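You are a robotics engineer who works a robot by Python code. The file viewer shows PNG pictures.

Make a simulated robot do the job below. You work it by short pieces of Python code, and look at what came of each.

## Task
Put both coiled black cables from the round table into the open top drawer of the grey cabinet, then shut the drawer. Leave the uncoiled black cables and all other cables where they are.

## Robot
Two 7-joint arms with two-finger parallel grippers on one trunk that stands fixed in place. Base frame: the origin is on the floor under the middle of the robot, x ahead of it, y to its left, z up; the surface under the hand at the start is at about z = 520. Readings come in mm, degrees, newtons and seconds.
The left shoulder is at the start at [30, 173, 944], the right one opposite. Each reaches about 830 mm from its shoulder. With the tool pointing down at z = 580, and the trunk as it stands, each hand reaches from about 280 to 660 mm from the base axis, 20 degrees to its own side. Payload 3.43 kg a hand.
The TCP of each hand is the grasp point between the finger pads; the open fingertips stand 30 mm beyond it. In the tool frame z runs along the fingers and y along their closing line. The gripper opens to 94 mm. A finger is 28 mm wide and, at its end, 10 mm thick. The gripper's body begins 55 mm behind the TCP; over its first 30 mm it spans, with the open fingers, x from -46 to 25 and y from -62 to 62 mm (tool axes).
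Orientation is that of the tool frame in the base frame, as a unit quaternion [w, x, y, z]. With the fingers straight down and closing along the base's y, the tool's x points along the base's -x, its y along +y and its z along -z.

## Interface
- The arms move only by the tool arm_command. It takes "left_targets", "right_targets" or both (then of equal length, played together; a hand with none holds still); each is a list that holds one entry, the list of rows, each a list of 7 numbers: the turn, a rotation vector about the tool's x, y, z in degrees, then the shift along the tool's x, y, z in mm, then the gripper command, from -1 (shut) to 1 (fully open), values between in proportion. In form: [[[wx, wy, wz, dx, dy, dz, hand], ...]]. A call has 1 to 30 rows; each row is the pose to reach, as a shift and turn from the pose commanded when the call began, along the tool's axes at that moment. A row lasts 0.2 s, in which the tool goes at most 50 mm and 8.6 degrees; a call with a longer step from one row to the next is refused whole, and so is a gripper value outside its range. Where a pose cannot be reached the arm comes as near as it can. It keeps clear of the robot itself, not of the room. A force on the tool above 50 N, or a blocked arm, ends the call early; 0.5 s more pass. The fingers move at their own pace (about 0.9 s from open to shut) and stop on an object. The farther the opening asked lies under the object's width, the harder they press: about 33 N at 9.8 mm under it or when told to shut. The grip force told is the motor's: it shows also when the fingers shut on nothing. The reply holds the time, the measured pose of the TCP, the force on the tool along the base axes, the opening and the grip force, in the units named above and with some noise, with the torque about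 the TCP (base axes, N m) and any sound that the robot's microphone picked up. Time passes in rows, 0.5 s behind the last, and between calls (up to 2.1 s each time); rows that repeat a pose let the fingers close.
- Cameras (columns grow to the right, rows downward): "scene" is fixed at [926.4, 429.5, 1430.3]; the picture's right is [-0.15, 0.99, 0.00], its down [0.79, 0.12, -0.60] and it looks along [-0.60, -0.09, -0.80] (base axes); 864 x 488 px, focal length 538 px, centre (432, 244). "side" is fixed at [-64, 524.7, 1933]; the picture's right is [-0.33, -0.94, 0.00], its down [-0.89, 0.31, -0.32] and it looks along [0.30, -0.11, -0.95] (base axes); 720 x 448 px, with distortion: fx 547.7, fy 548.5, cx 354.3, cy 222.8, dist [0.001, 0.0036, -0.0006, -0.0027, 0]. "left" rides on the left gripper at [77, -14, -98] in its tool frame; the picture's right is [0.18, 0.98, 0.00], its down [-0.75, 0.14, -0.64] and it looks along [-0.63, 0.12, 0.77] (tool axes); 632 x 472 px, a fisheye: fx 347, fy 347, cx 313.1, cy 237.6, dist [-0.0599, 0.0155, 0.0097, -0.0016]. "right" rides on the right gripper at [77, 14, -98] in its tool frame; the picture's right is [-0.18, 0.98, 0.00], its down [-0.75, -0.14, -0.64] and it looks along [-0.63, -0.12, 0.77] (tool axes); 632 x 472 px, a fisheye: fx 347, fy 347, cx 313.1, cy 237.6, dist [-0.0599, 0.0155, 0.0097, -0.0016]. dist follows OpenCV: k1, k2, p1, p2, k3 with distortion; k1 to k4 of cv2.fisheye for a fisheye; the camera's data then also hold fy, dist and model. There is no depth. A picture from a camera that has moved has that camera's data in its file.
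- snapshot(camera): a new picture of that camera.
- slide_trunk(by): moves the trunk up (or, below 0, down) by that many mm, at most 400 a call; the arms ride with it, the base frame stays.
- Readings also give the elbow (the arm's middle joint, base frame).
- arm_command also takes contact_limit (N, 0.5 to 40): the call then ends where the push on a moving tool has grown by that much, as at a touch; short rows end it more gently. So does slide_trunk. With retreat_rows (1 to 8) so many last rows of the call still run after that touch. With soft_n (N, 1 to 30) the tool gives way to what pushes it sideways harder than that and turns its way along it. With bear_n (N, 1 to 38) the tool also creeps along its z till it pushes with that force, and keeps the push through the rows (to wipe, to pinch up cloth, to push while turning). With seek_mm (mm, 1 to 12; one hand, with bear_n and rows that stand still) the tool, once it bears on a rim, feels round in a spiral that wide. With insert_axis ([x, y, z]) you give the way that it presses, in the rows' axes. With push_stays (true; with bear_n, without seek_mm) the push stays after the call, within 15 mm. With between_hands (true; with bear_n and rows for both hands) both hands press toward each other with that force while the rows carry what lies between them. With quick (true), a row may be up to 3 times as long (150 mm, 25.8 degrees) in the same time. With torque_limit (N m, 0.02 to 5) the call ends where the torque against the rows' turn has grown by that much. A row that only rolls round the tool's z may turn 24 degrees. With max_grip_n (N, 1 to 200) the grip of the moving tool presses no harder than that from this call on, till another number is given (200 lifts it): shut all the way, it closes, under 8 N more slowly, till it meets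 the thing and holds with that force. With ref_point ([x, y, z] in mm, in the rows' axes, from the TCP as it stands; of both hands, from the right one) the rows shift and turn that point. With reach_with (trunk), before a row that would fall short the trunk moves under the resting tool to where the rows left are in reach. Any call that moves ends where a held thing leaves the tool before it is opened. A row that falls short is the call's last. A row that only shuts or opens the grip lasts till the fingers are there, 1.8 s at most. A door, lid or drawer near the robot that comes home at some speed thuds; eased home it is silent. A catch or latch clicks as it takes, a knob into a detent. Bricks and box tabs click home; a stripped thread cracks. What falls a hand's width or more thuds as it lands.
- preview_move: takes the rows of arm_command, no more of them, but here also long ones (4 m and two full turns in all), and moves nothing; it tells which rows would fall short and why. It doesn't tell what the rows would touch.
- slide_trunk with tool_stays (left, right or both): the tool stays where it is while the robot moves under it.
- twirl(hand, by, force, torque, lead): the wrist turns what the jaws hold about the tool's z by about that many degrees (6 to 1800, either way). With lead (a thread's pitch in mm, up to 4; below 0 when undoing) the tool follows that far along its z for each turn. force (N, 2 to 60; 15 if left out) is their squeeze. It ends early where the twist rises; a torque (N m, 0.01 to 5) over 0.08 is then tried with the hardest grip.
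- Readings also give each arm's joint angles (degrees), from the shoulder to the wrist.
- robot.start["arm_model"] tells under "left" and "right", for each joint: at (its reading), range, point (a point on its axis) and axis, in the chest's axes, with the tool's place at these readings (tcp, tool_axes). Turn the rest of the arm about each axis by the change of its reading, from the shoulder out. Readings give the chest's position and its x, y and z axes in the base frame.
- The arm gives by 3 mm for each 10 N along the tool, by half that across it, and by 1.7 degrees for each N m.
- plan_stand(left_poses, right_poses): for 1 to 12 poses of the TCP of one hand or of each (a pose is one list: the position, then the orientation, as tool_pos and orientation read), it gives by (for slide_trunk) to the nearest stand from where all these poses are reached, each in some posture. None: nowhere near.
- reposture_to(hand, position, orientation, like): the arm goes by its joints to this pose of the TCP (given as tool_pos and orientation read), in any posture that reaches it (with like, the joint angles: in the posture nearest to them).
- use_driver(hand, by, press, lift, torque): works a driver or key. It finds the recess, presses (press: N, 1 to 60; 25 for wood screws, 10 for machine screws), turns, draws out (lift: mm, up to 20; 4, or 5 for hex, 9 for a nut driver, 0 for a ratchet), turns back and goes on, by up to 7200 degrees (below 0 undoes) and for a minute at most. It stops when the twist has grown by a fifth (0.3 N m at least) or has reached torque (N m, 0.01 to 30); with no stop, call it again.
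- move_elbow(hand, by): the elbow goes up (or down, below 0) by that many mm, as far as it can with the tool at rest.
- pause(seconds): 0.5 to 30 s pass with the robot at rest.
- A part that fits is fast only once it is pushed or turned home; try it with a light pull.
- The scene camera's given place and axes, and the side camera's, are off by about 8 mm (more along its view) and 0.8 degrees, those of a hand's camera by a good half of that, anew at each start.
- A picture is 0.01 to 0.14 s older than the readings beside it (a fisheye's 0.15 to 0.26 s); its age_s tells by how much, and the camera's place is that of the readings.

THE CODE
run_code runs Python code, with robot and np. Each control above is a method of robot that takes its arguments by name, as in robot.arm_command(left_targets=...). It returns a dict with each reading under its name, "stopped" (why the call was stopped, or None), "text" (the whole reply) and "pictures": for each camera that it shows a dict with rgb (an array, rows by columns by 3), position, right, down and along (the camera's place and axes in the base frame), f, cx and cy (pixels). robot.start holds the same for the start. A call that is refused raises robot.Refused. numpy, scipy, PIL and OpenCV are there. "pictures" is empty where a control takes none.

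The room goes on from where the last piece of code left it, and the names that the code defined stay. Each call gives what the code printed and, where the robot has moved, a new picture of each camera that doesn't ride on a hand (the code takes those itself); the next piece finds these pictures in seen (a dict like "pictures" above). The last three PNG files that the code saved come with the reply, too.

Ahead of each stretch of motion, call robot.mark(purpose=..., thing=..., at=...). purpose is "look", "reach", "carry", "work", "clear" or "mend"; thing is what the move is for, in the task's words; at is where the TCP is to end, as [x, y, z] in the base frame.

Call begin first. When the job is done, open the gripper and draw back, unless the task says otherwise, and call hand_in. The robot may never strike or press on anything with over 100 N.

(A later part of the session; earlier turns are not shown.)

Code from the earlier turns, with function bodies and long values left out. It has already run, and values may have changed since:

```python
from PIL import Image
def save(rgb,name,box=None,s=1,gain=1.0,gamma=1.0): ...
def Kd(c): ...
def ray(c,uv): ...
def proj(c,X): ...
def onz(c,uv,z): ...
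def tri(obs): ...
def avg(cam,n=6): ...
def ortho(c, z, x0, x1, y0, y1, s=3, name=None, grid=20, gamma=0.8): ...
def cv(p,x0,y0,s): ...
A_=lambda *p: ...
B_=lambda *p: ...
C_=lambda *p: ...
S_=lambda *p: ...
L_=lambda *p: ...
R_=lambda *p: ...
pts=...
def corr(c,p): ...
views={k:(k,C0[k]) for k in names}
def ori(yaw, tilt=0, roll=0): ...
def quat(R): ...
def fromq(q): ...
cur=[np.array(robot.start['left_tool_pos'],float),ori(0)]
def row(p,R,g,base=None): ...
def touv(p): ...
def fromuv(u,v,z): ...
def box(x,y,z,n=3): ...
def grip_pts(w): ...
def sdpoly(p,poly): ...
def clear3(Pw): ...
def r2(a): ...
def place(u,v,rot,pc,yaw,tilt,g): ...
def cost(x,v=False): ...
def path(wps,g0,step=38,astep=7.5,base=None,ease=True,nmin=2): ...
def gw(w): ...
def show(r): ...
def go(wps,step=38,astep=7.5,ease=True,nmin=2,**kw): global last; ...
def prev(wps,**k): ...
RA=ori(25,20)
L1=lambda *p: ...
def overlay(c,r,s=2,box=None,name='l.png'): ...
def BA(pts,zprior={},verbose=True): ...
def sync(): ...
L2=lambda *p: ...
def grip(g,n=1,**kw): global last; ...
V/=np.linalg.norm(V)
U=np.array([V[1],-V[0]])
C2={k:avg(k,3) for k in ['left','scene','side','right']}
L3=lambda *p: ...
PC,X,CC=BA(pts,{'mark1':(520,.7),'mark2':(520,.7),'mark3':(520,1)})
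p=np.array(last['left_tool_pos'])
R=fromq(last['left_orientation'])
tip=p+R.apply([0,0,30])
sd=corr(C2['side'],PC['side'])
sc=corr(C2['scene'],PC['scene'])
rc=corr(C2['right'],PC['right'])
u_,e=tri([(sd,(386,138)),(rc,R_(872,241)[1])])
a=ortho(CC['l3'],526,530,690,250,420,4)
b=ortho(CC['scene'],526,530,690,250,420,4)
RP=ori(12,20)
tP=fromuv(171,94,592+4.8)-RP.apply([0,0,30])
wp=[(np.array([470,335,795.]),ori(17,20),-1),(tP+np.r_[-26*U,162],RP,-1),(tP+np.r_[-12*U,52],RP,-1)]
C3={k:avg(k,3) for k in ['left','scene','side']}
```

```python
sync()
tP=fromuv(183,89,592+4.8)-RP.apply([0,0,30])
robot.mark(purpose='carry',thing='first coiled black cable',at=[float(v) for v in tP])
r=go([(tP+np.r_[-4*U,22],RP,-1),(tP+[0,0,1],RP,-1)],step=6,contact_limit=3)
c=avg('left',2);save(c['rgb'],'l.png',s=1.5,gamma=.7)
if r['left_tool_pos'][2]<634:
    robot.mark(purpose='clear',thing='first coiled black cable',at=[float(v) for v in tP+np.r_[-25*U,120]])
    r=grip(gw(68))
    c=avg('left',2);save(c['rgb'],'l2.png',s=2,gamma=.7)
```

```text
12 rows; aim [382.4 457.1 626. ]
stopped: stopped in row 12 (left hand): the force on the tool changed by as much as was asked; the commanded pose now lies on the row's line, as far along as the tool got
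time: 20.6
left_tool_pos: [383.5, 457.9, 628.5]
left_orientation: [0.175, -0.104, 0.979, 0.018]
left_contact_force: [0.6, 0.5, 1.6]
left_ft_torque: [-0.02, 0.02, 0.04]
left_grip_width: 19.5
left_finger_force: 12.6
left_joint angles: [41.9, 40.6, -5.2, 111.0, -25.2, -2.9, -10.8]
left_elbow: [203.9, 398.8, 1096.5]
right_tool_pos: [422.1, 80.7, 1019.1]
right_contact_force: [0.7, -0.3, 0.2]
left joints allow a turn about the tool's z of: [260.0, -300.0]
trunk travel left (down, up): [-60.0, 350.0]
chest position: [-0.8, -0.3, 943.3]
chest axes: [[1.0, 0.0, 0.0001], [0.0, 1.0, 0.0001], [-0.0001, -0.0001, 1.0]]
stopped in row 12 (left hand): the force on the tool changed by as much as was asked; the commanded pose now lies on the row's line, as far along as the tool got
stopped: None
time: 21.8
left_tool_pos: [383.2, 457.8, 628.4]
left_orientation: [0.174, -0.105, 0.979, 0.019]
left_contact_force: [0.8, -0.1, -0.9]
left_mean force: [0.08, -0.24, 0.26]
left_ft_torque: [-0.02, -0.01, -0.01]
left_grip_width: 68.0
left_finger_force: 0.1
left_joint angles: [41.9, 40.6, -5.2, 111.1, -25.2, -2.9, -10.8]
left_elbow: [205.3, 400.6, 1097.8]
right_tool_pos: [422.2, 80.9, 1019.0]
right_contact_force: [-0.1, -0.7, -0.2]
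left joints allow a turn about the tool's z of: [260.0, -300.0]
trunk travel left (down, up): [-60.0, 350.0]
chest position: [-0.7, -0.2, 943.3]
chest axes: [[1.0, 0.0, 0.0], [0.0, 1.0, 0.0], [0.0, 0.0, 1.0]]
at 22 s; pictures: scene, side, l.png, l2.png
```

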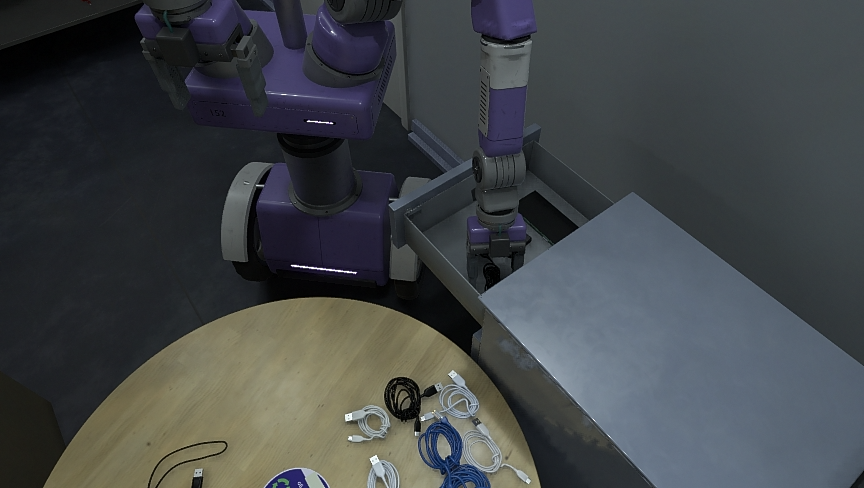

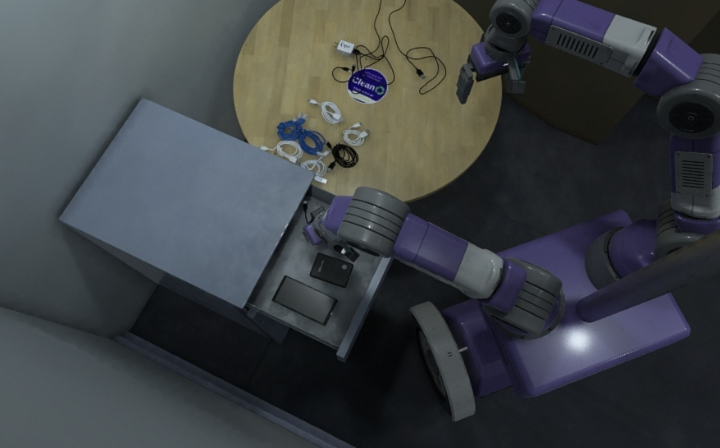

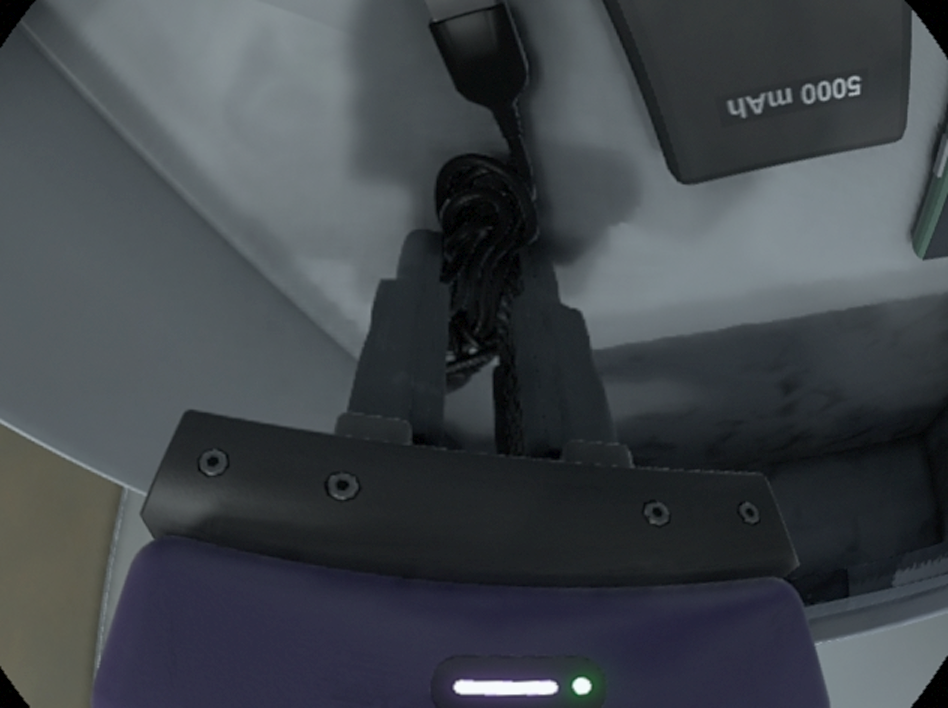

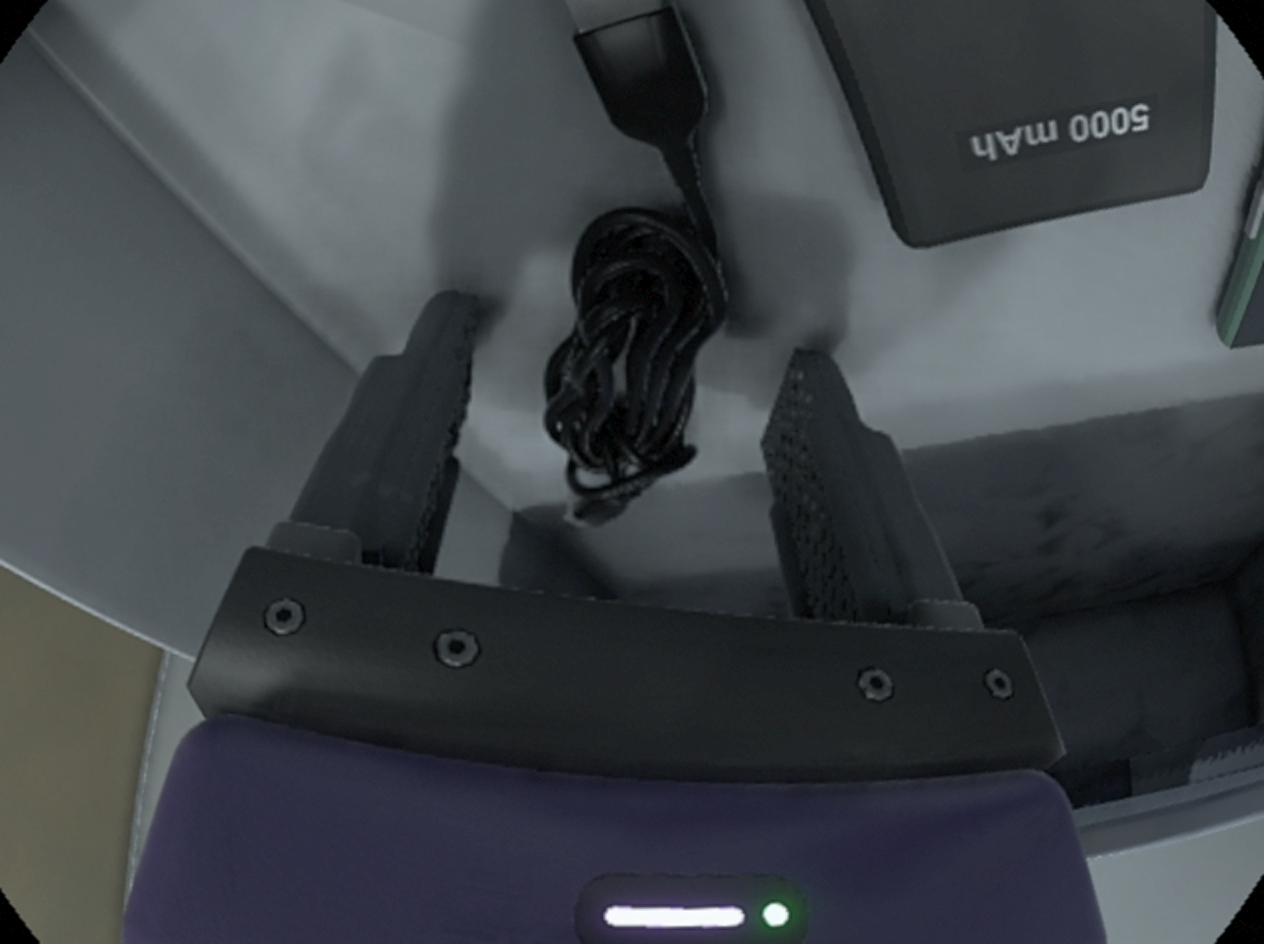

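```python
sync()
cB=np.array([602,319.5]); RB=ori(102); tB=np.r_[cB,550.5]
robot.mark(purpose='reach',thing='second coiled black cable',at=[float(v) for v in tB])
wp=[(cur[0]+np.r_[-6*U,45],RP,gw(68)),(cur[0]+np.r_[-14*U-4*V,125],ori(24,14),gw(72)),(np.array([475,365,770.]),ori(62,6),gw(84)),(tB+[-3,0,95],RB,1)]
prev(wp)
r=go(wp,step=34)
if not r['stopped']:
    last=robot.slide_trunk(by=-50);show(last)
C4={k:avg(k,4) for k in ['left','scene','side']}
save(C4['left']['rgb'],'l.png',s=2,gamma=.7)
ortho(corr(C4['left'],PC['left']),527,530,690,240,420,5,'a.png',gamma=.65)
ortho(corr(C4['side'],PC['side']),598,200,540,240,580,3,'b.png',grid=40,gamma=.65)
```

```text
16 every row is in reach
16 rows; aim [599.  319.5 645.5]
stopped: None
time: 25.6
left_tool_pos: [597.1, 316.2, 645.9]
left_orientation: [0.0, 0.775, -0.633, -0.001]
left_contact_force: [-0.5, -0.8, -1.0]
left_ft_torque: [0.04, -0.01, 0.02]
left_grip_width: 93.0
left_finger_force: 0.2
left_joint angles: [5.8, 72.4, -26.9, 49.1, 7.3, 55.7, 84.3]
left_elbow: [342.5, 240.5, 990.9]
right_tool_pos: [422.1, 80.7, 1019.2]
right_contact_force: [0.2, -0.4, 0.8]
left joints allow a turn about the tool's z of: [280.0, -100.0]
trunk travel left (down, up): [-60.0, 350.0]
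chest position: [-0.7, -0.3, 943.3]
chest axes: [[1.0, 0.0, 0.0001], [0.0, 1.0, 0.0001], [-0.0001, -0.0001, 1.0]]
stopped: None
time: 26.8
left_tool_pos: [598.1, 317.4, 596.8]
left_orientation: [0.0, 0.774, -0.633, -0.001]
left_contact_force: [0.2, 0.2, -0.8]
left_ft_torque: [-0.02, -0.04, -0.01]
left_grip_width: 93.0
left_finger_force: 0.1
left_joint angles: [5.9, 72.2, -26.4, 49.3, 6.7, 55.6, 84.5]
left_elbow: [342.8, 243.9, 941.6]
right_tool_pos: [419.6, 82.2, 968.5]
right_contact_force: [0.0, -0.5, 0.2]
trunk travel left (down, up): [-10.0, 400.0]
chest position: [-0.2, 0.4, 894.4]
chest axes: [[1.0, 0.0, 0.0], [0.0, 1.0, 0.0], [0.0, 0.0, 1.0]]
at 27 s; pictures: scene, side, l.png, a.png, b.png
```

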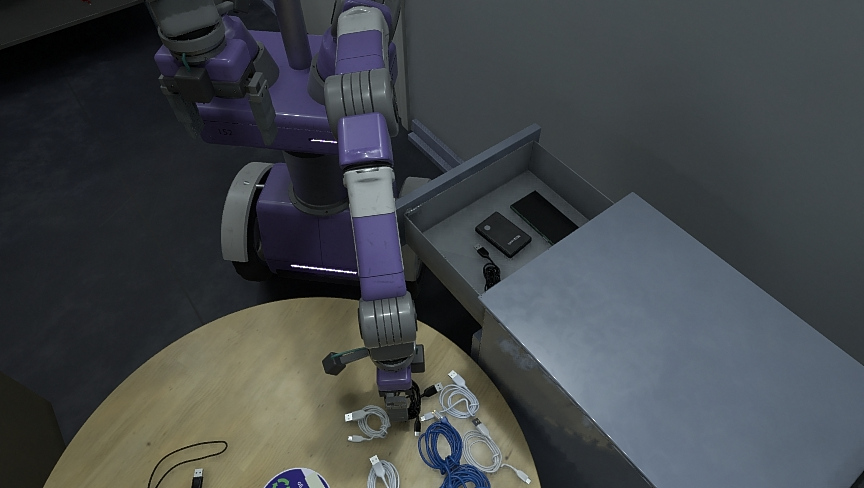

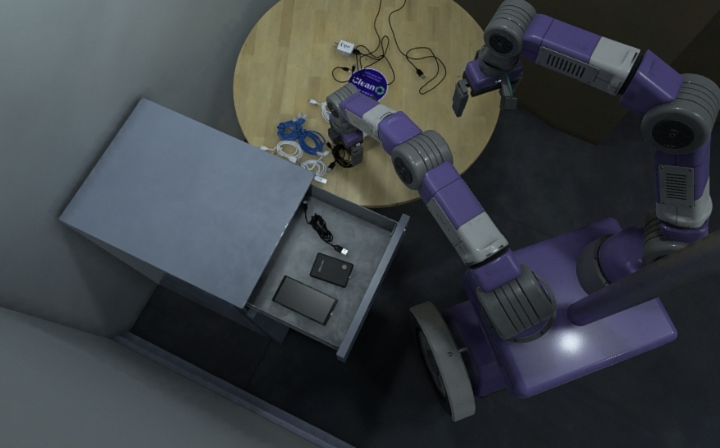

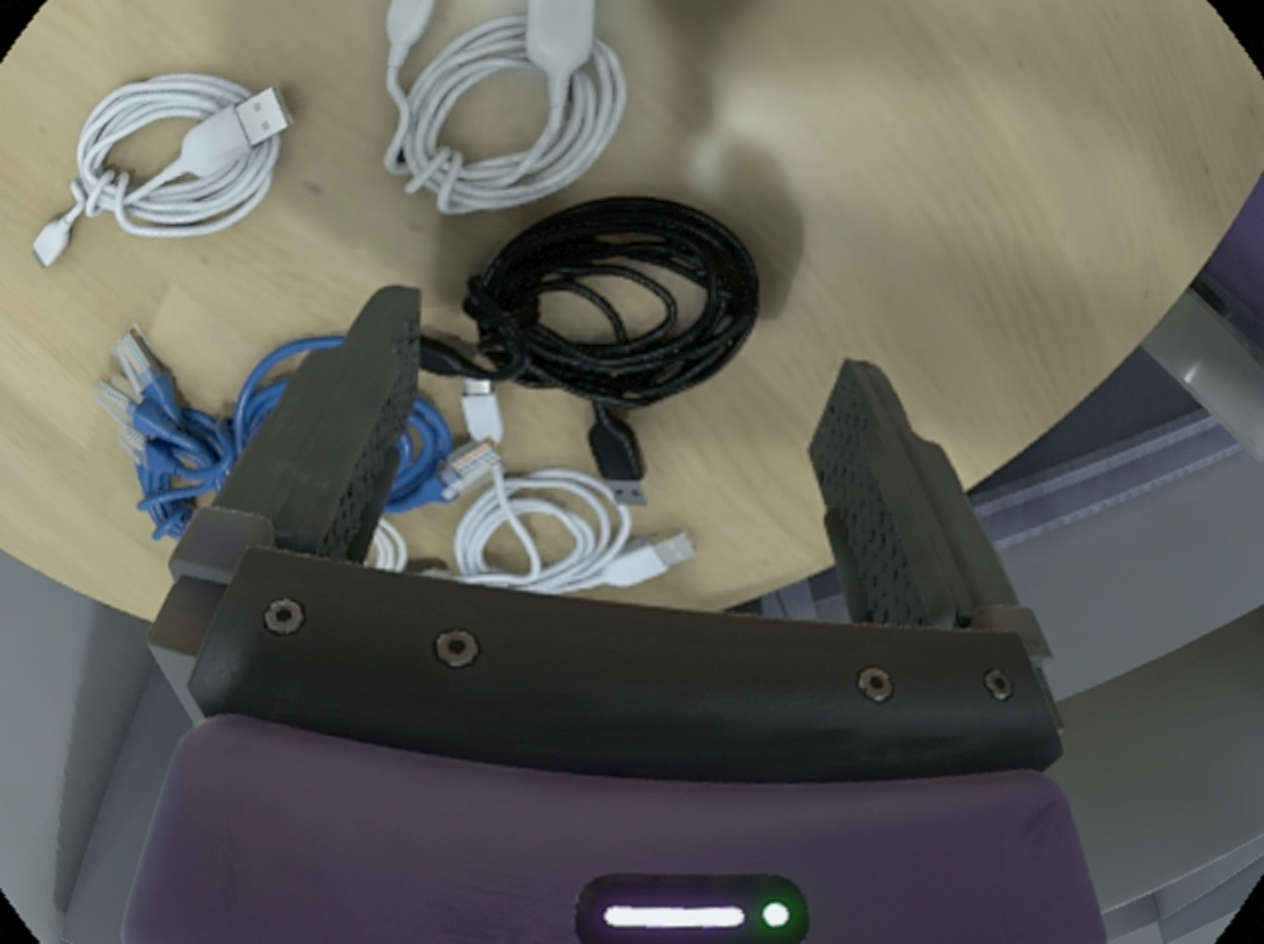

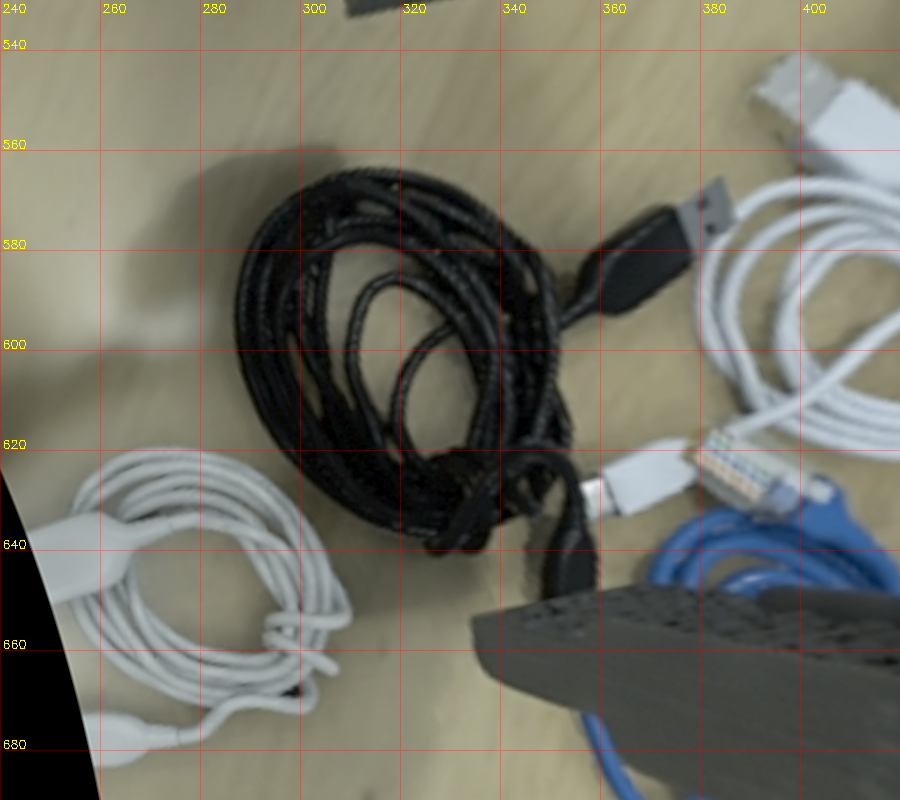

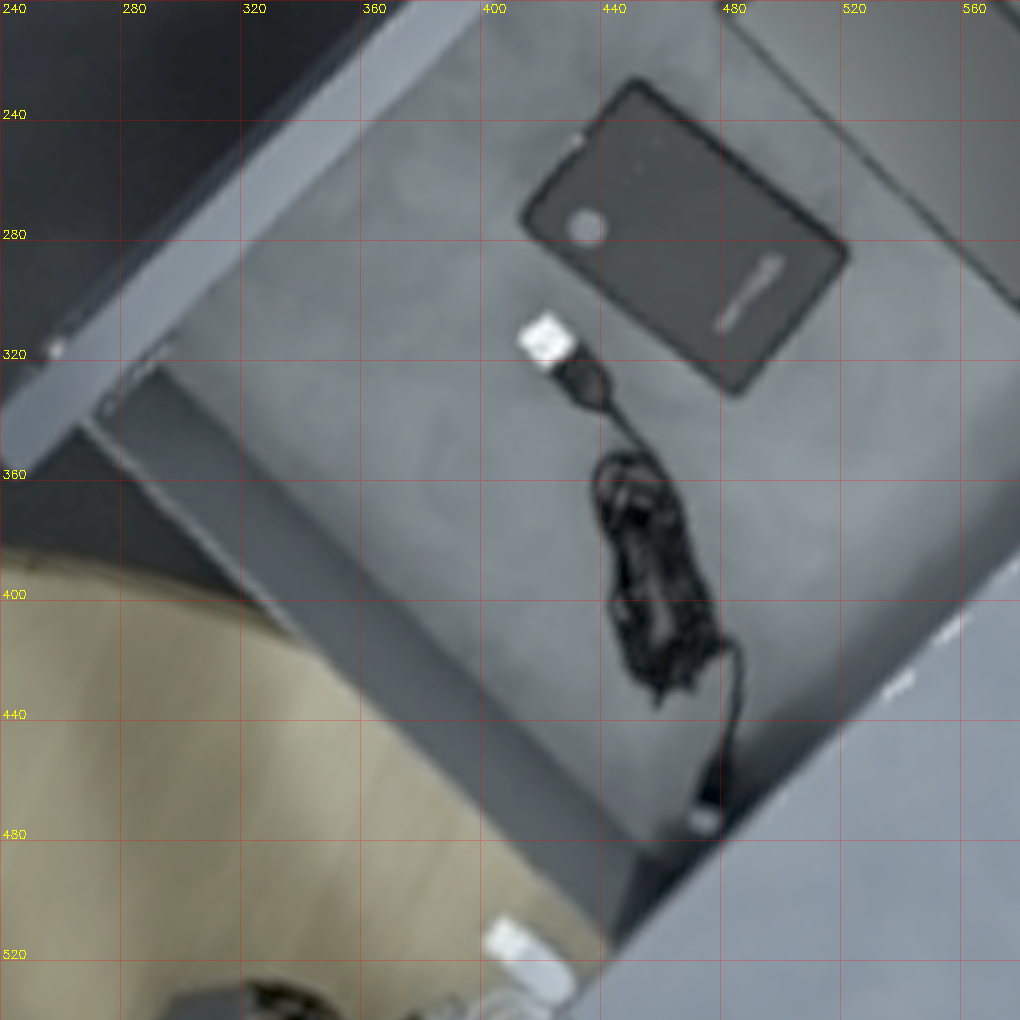

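```python
sync(); RB=cur[1]
tB=np.array([602.3,318.6,550.8])
robot.mark(purpose='reach',thing='second coiled black cable',at=[float(v) for v in tB])
r=go([(tB+[0,0,22],RB,1),(tB,RB,1)],step=6,contact_limit=3)
c=avg('left',3);save(c['rgb'],'l.png',s=2,gamma=.7)
ortho(corr(c,PC['left']),524,530,690,240,420,5,'a.png',gamma=.65)
```

```text
10 rows; aim [602.3 318.6 550.8]
stopped: None
time: 29.3
left_tool_pos: [602.4, 316.2, 551.6]
left_orientation: [0.0, 0.775, -0.633, -0.001]
left_contact_force: [0.6, 0.1, 0.0]
left_ft_torque: [0.01, -0.01, -0.01]
left_grip_width: 93.0
left_finger_force: 0.0
left_joint angles: [9.2, 80.2, -25.9, 40.3, 7.1, 56.0, 85.0]
left_elbow: [346.6, 243.4, 891.4]
right_tool_pos: [419.8, 82.1, 968.0]
right_contact_force: [-0.5, -0.1, -0.3]
left joints allow a turn about the tool's z of: [270.0, -100.0]
trunk travel left (down, up): [-10.0, 400.0]
chest position: [-0.1, 0.4, 894.3]
chest axes: [[1.0, 0.0, -0.0001], [0.0, 1.0, 0.0], [0.0001, 0.0, 1.0]]
at 29 s; pictures: scene, side, l.png, a.png
```

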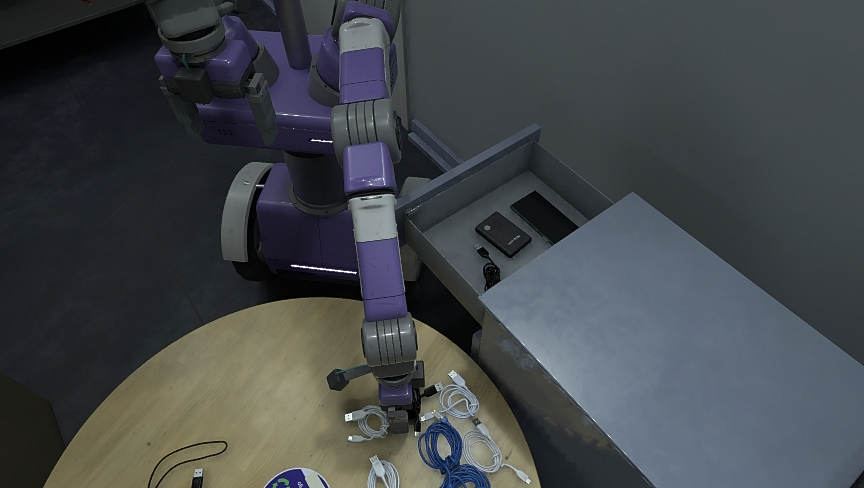

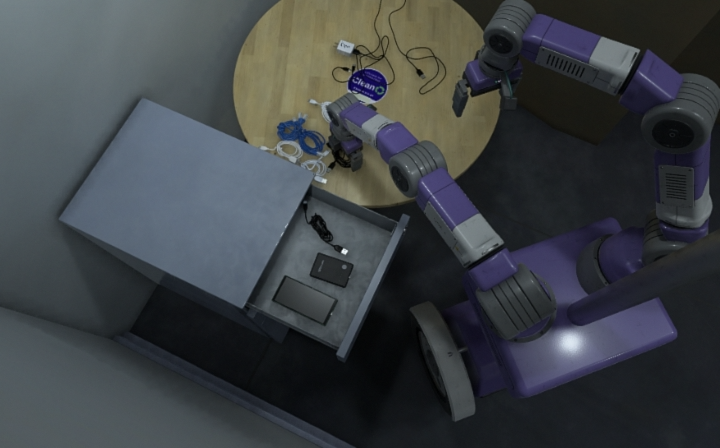

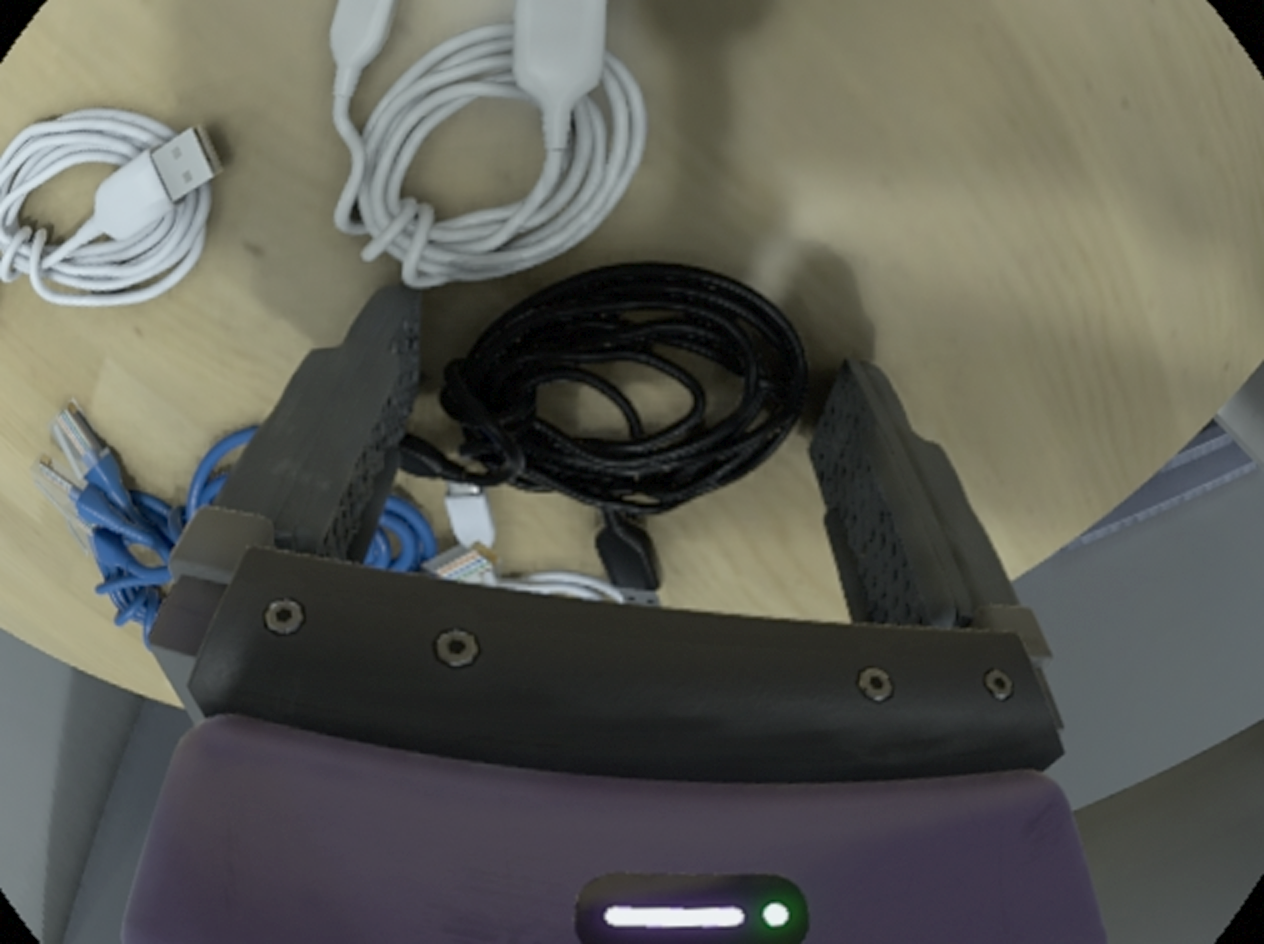

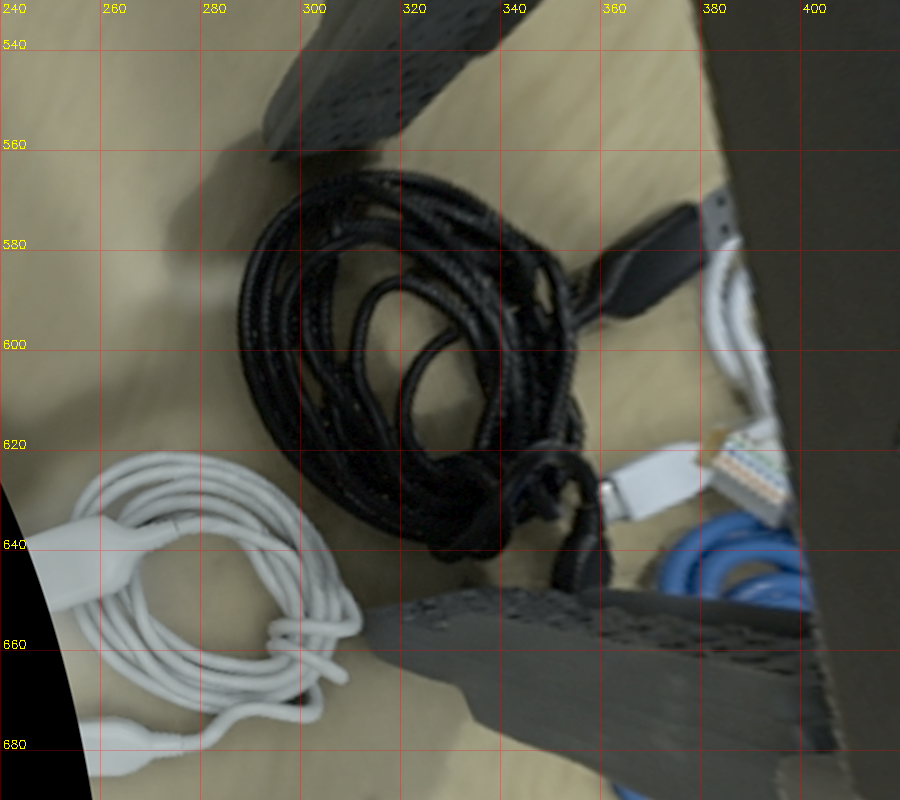

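```python
r=grip(-1,1,max_grip_n=12)
c=avg('left',3);save(c['rgb'],'l.png',s=2,gamma=.7)
save(avg('scene',3)['rgb'],'a.png',(320,340,520,488),6,gamma=.7)
save(avg('side',3)['rgb'],'b.png',(270,100,390,200),8,gamma=.7)
```

```text
stopped: None
time: 34.9
left_tool_pos: [602.8, 316.6, 550.2]
left_orientation: [0.001, 0.775, -0.631, -0.001]
left_contact_force: [-0.9, 0.0, 1.1]
left_mean force: [-0.2, -0.07, 0.35]
left_ft_torque: [-0.03, 0.02, -0.01]
left_grip_width: 29.7
left_finger_force: 5.2
left_joint angles: [9.2, 80.3, -26.0, 40.0, 7.1, 56.4, 85.1]
left_elbow: [346.6, 243.4, 891.4]
right_tool_pos: [419.6, 82.1, 968.1]
right_contact_force: [0.3, 0.4, 0.5]
left joints allow a turn about the tool's z of: [270.0, -100.0]
trunk travel left (down, up): [-10.0, 400.0]
chest position: [-0.4, 0.3, 894.3]
chest axes: [[1.0, 0.0, 0.0002], [0.0, 1.0, 0.0001], [-0.0002, -0.0001, 1.0]]
at 35 s; pictures: scene, side, l.png, a.png, b.png
```

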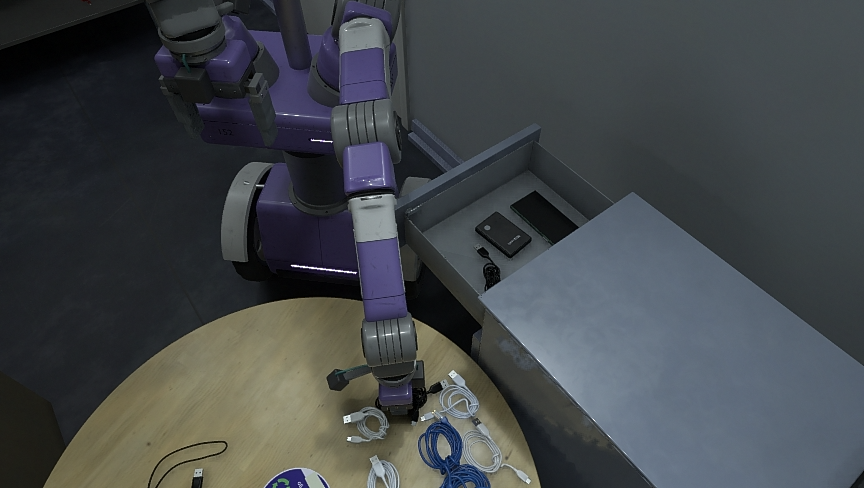

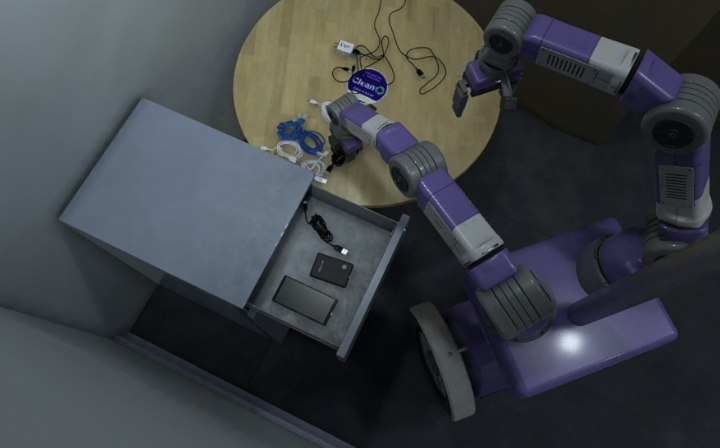

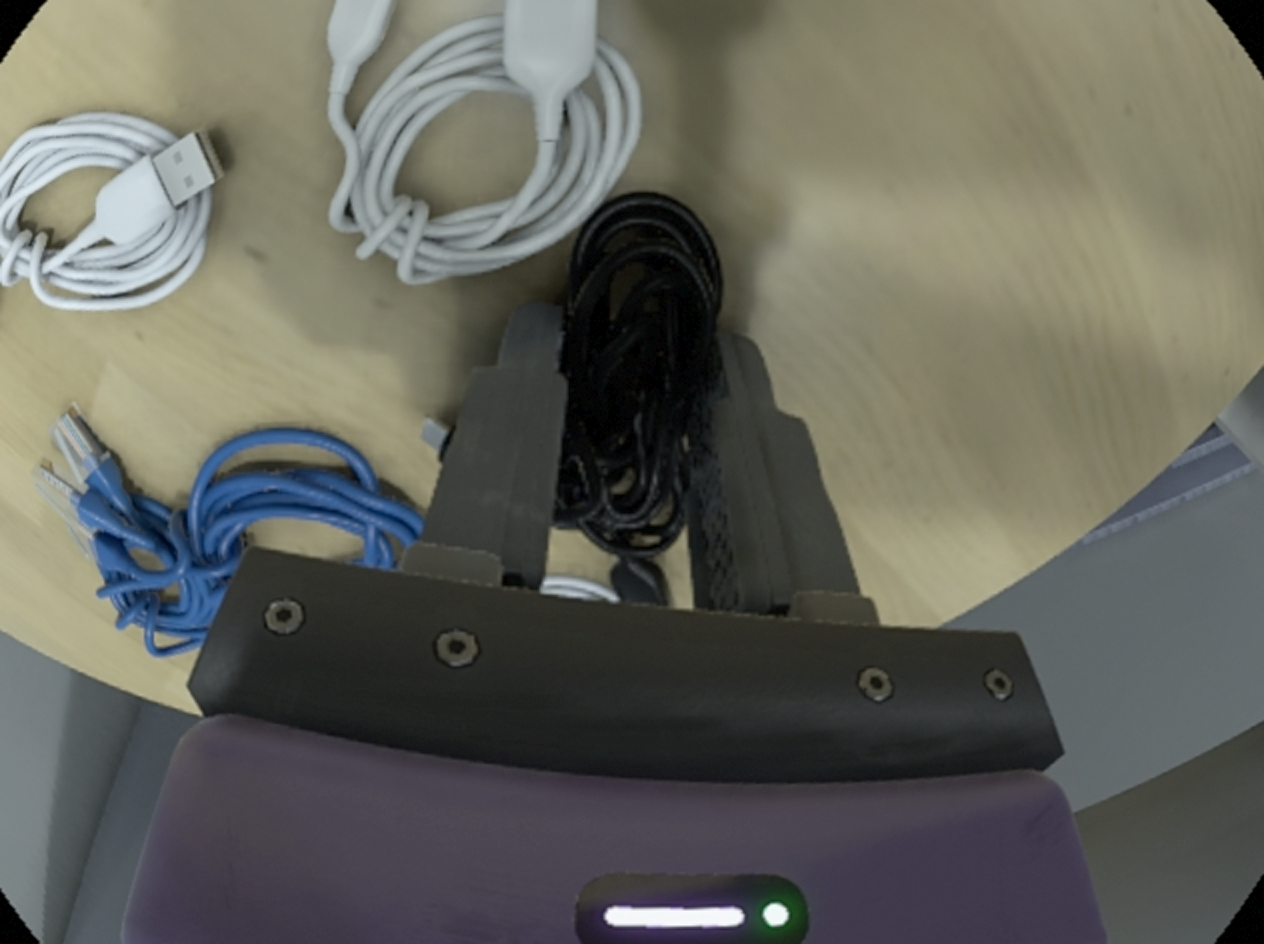

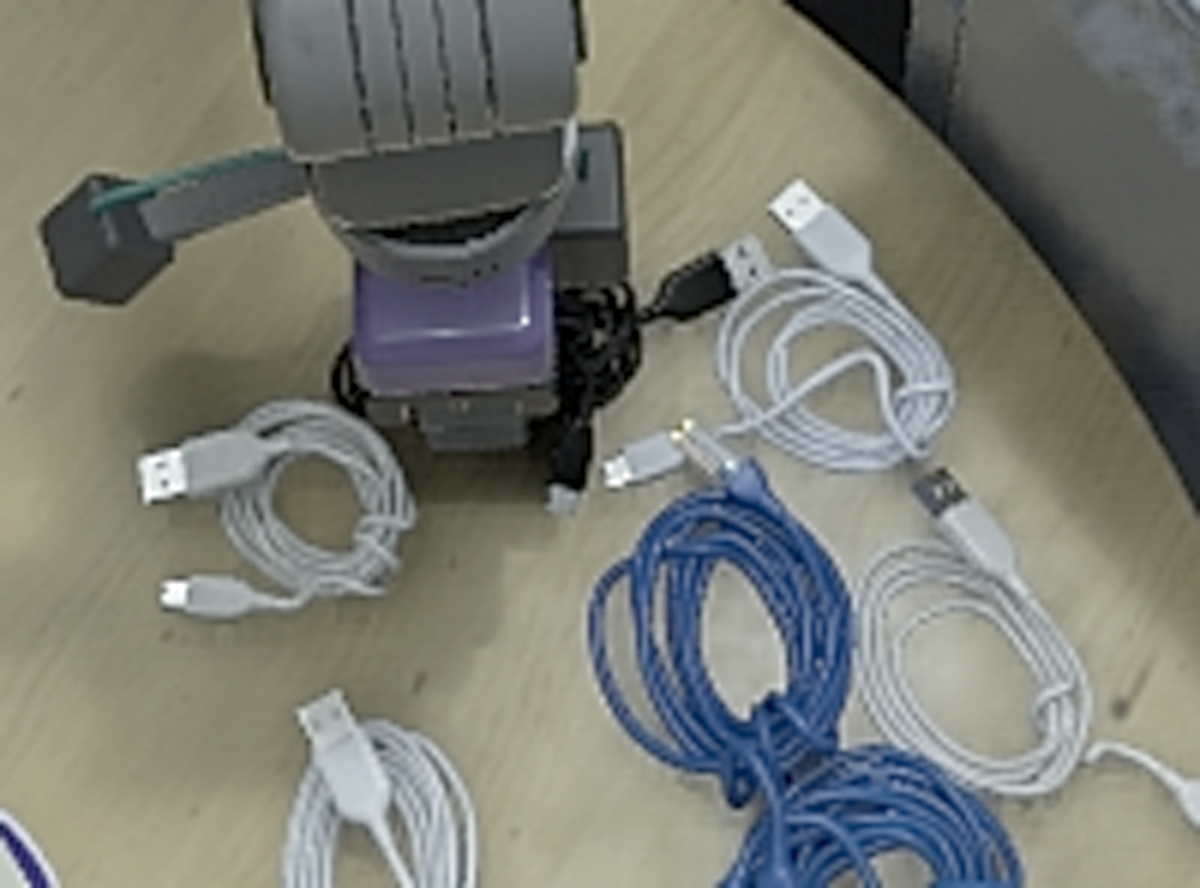

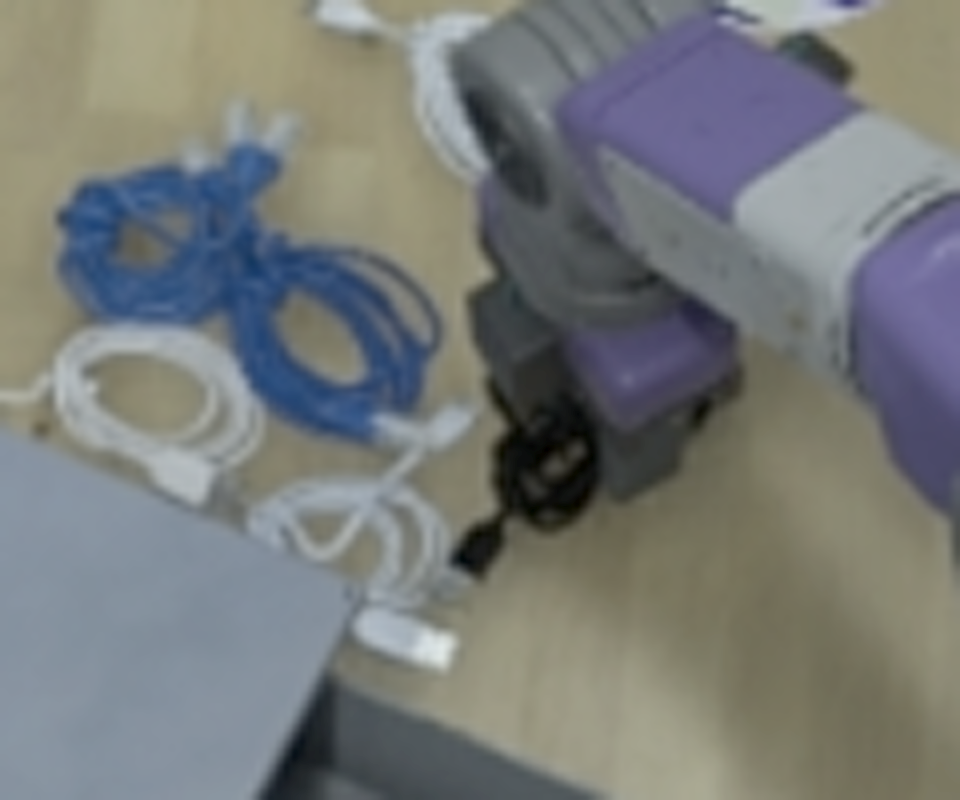

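```python
sync()
robot.mark(purpose='carry',thing='second coiled black cable',at=[float(v) for v in fromuv(72,78,626)])
p0=cur[0].copy()
W=[(p0+[-2,0,1.5],RB),(p0+[-6,-1,5],RB),(p0+[-11,-2,12],RB),(p0+[-16,-3,25],RB),(p0+[-21,-3,45],RB),(p0+[-27,-2,72],ori(103)),(p0+[-34,-1,102],ori(105)),(p0+[-42,0,132],ori(107)),(p0+[-51,2,160],ori(109)),(p0+[-60,4,182],ori(111)),(p0+[-66,5,194],ori(112))]
last=robot.arm_command(left_targets=[[row(p,R,-1) for p,R in W]]);show(last)
C5={k:avg(k,3) for k in ['left','scene','side','right']}
save(C5['left']['rgb'],'l.png',s=2,gamma=.7)
save(C5['scene']['rgb'],'a.png',(330,250,540,488),4,gamma=.7)
save(C5['side']['rgb'],'b.png',(270,90,390,200),8,gamma=.7)
```

```text
stopped: None
time: 37.7
left_tool_pos: [536.5, 322.5, 745.0]
left_orientation: [0.001, 0.829, -0.56, -0.001]
left_contact_force: [1.2, -0.8, -0.6]
left_ft_torque: [-0.01, 0.0, -0.06]
left_grip_width: 19.6
left_finger_force: 9.9
left_joint angles: [-6.2, 46.3, -33.4, 76.4, 5.2, 56.4, 92.1]
left_elbow: [283.9, 236.4, 1087.0]
right_tool_pos: [422.3, 82.0, 968.0]
right_contact_force: [0.7, -0.5, -0.6]
left joints allow a turn about the tool's z of: [300.0, -90.0]
trunk travel left (down, up): [-10.0, 400.0]
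chest position: [-0.1, 0.4, 894.3]
chest axes: [[1.0, 0.0, -0.0001], [0.0, 1.0, -0.0001], [0.0001, 0.0001, 1.0]]
at 38 s; pictures: scene, side, l.png, a.png, b.png
```

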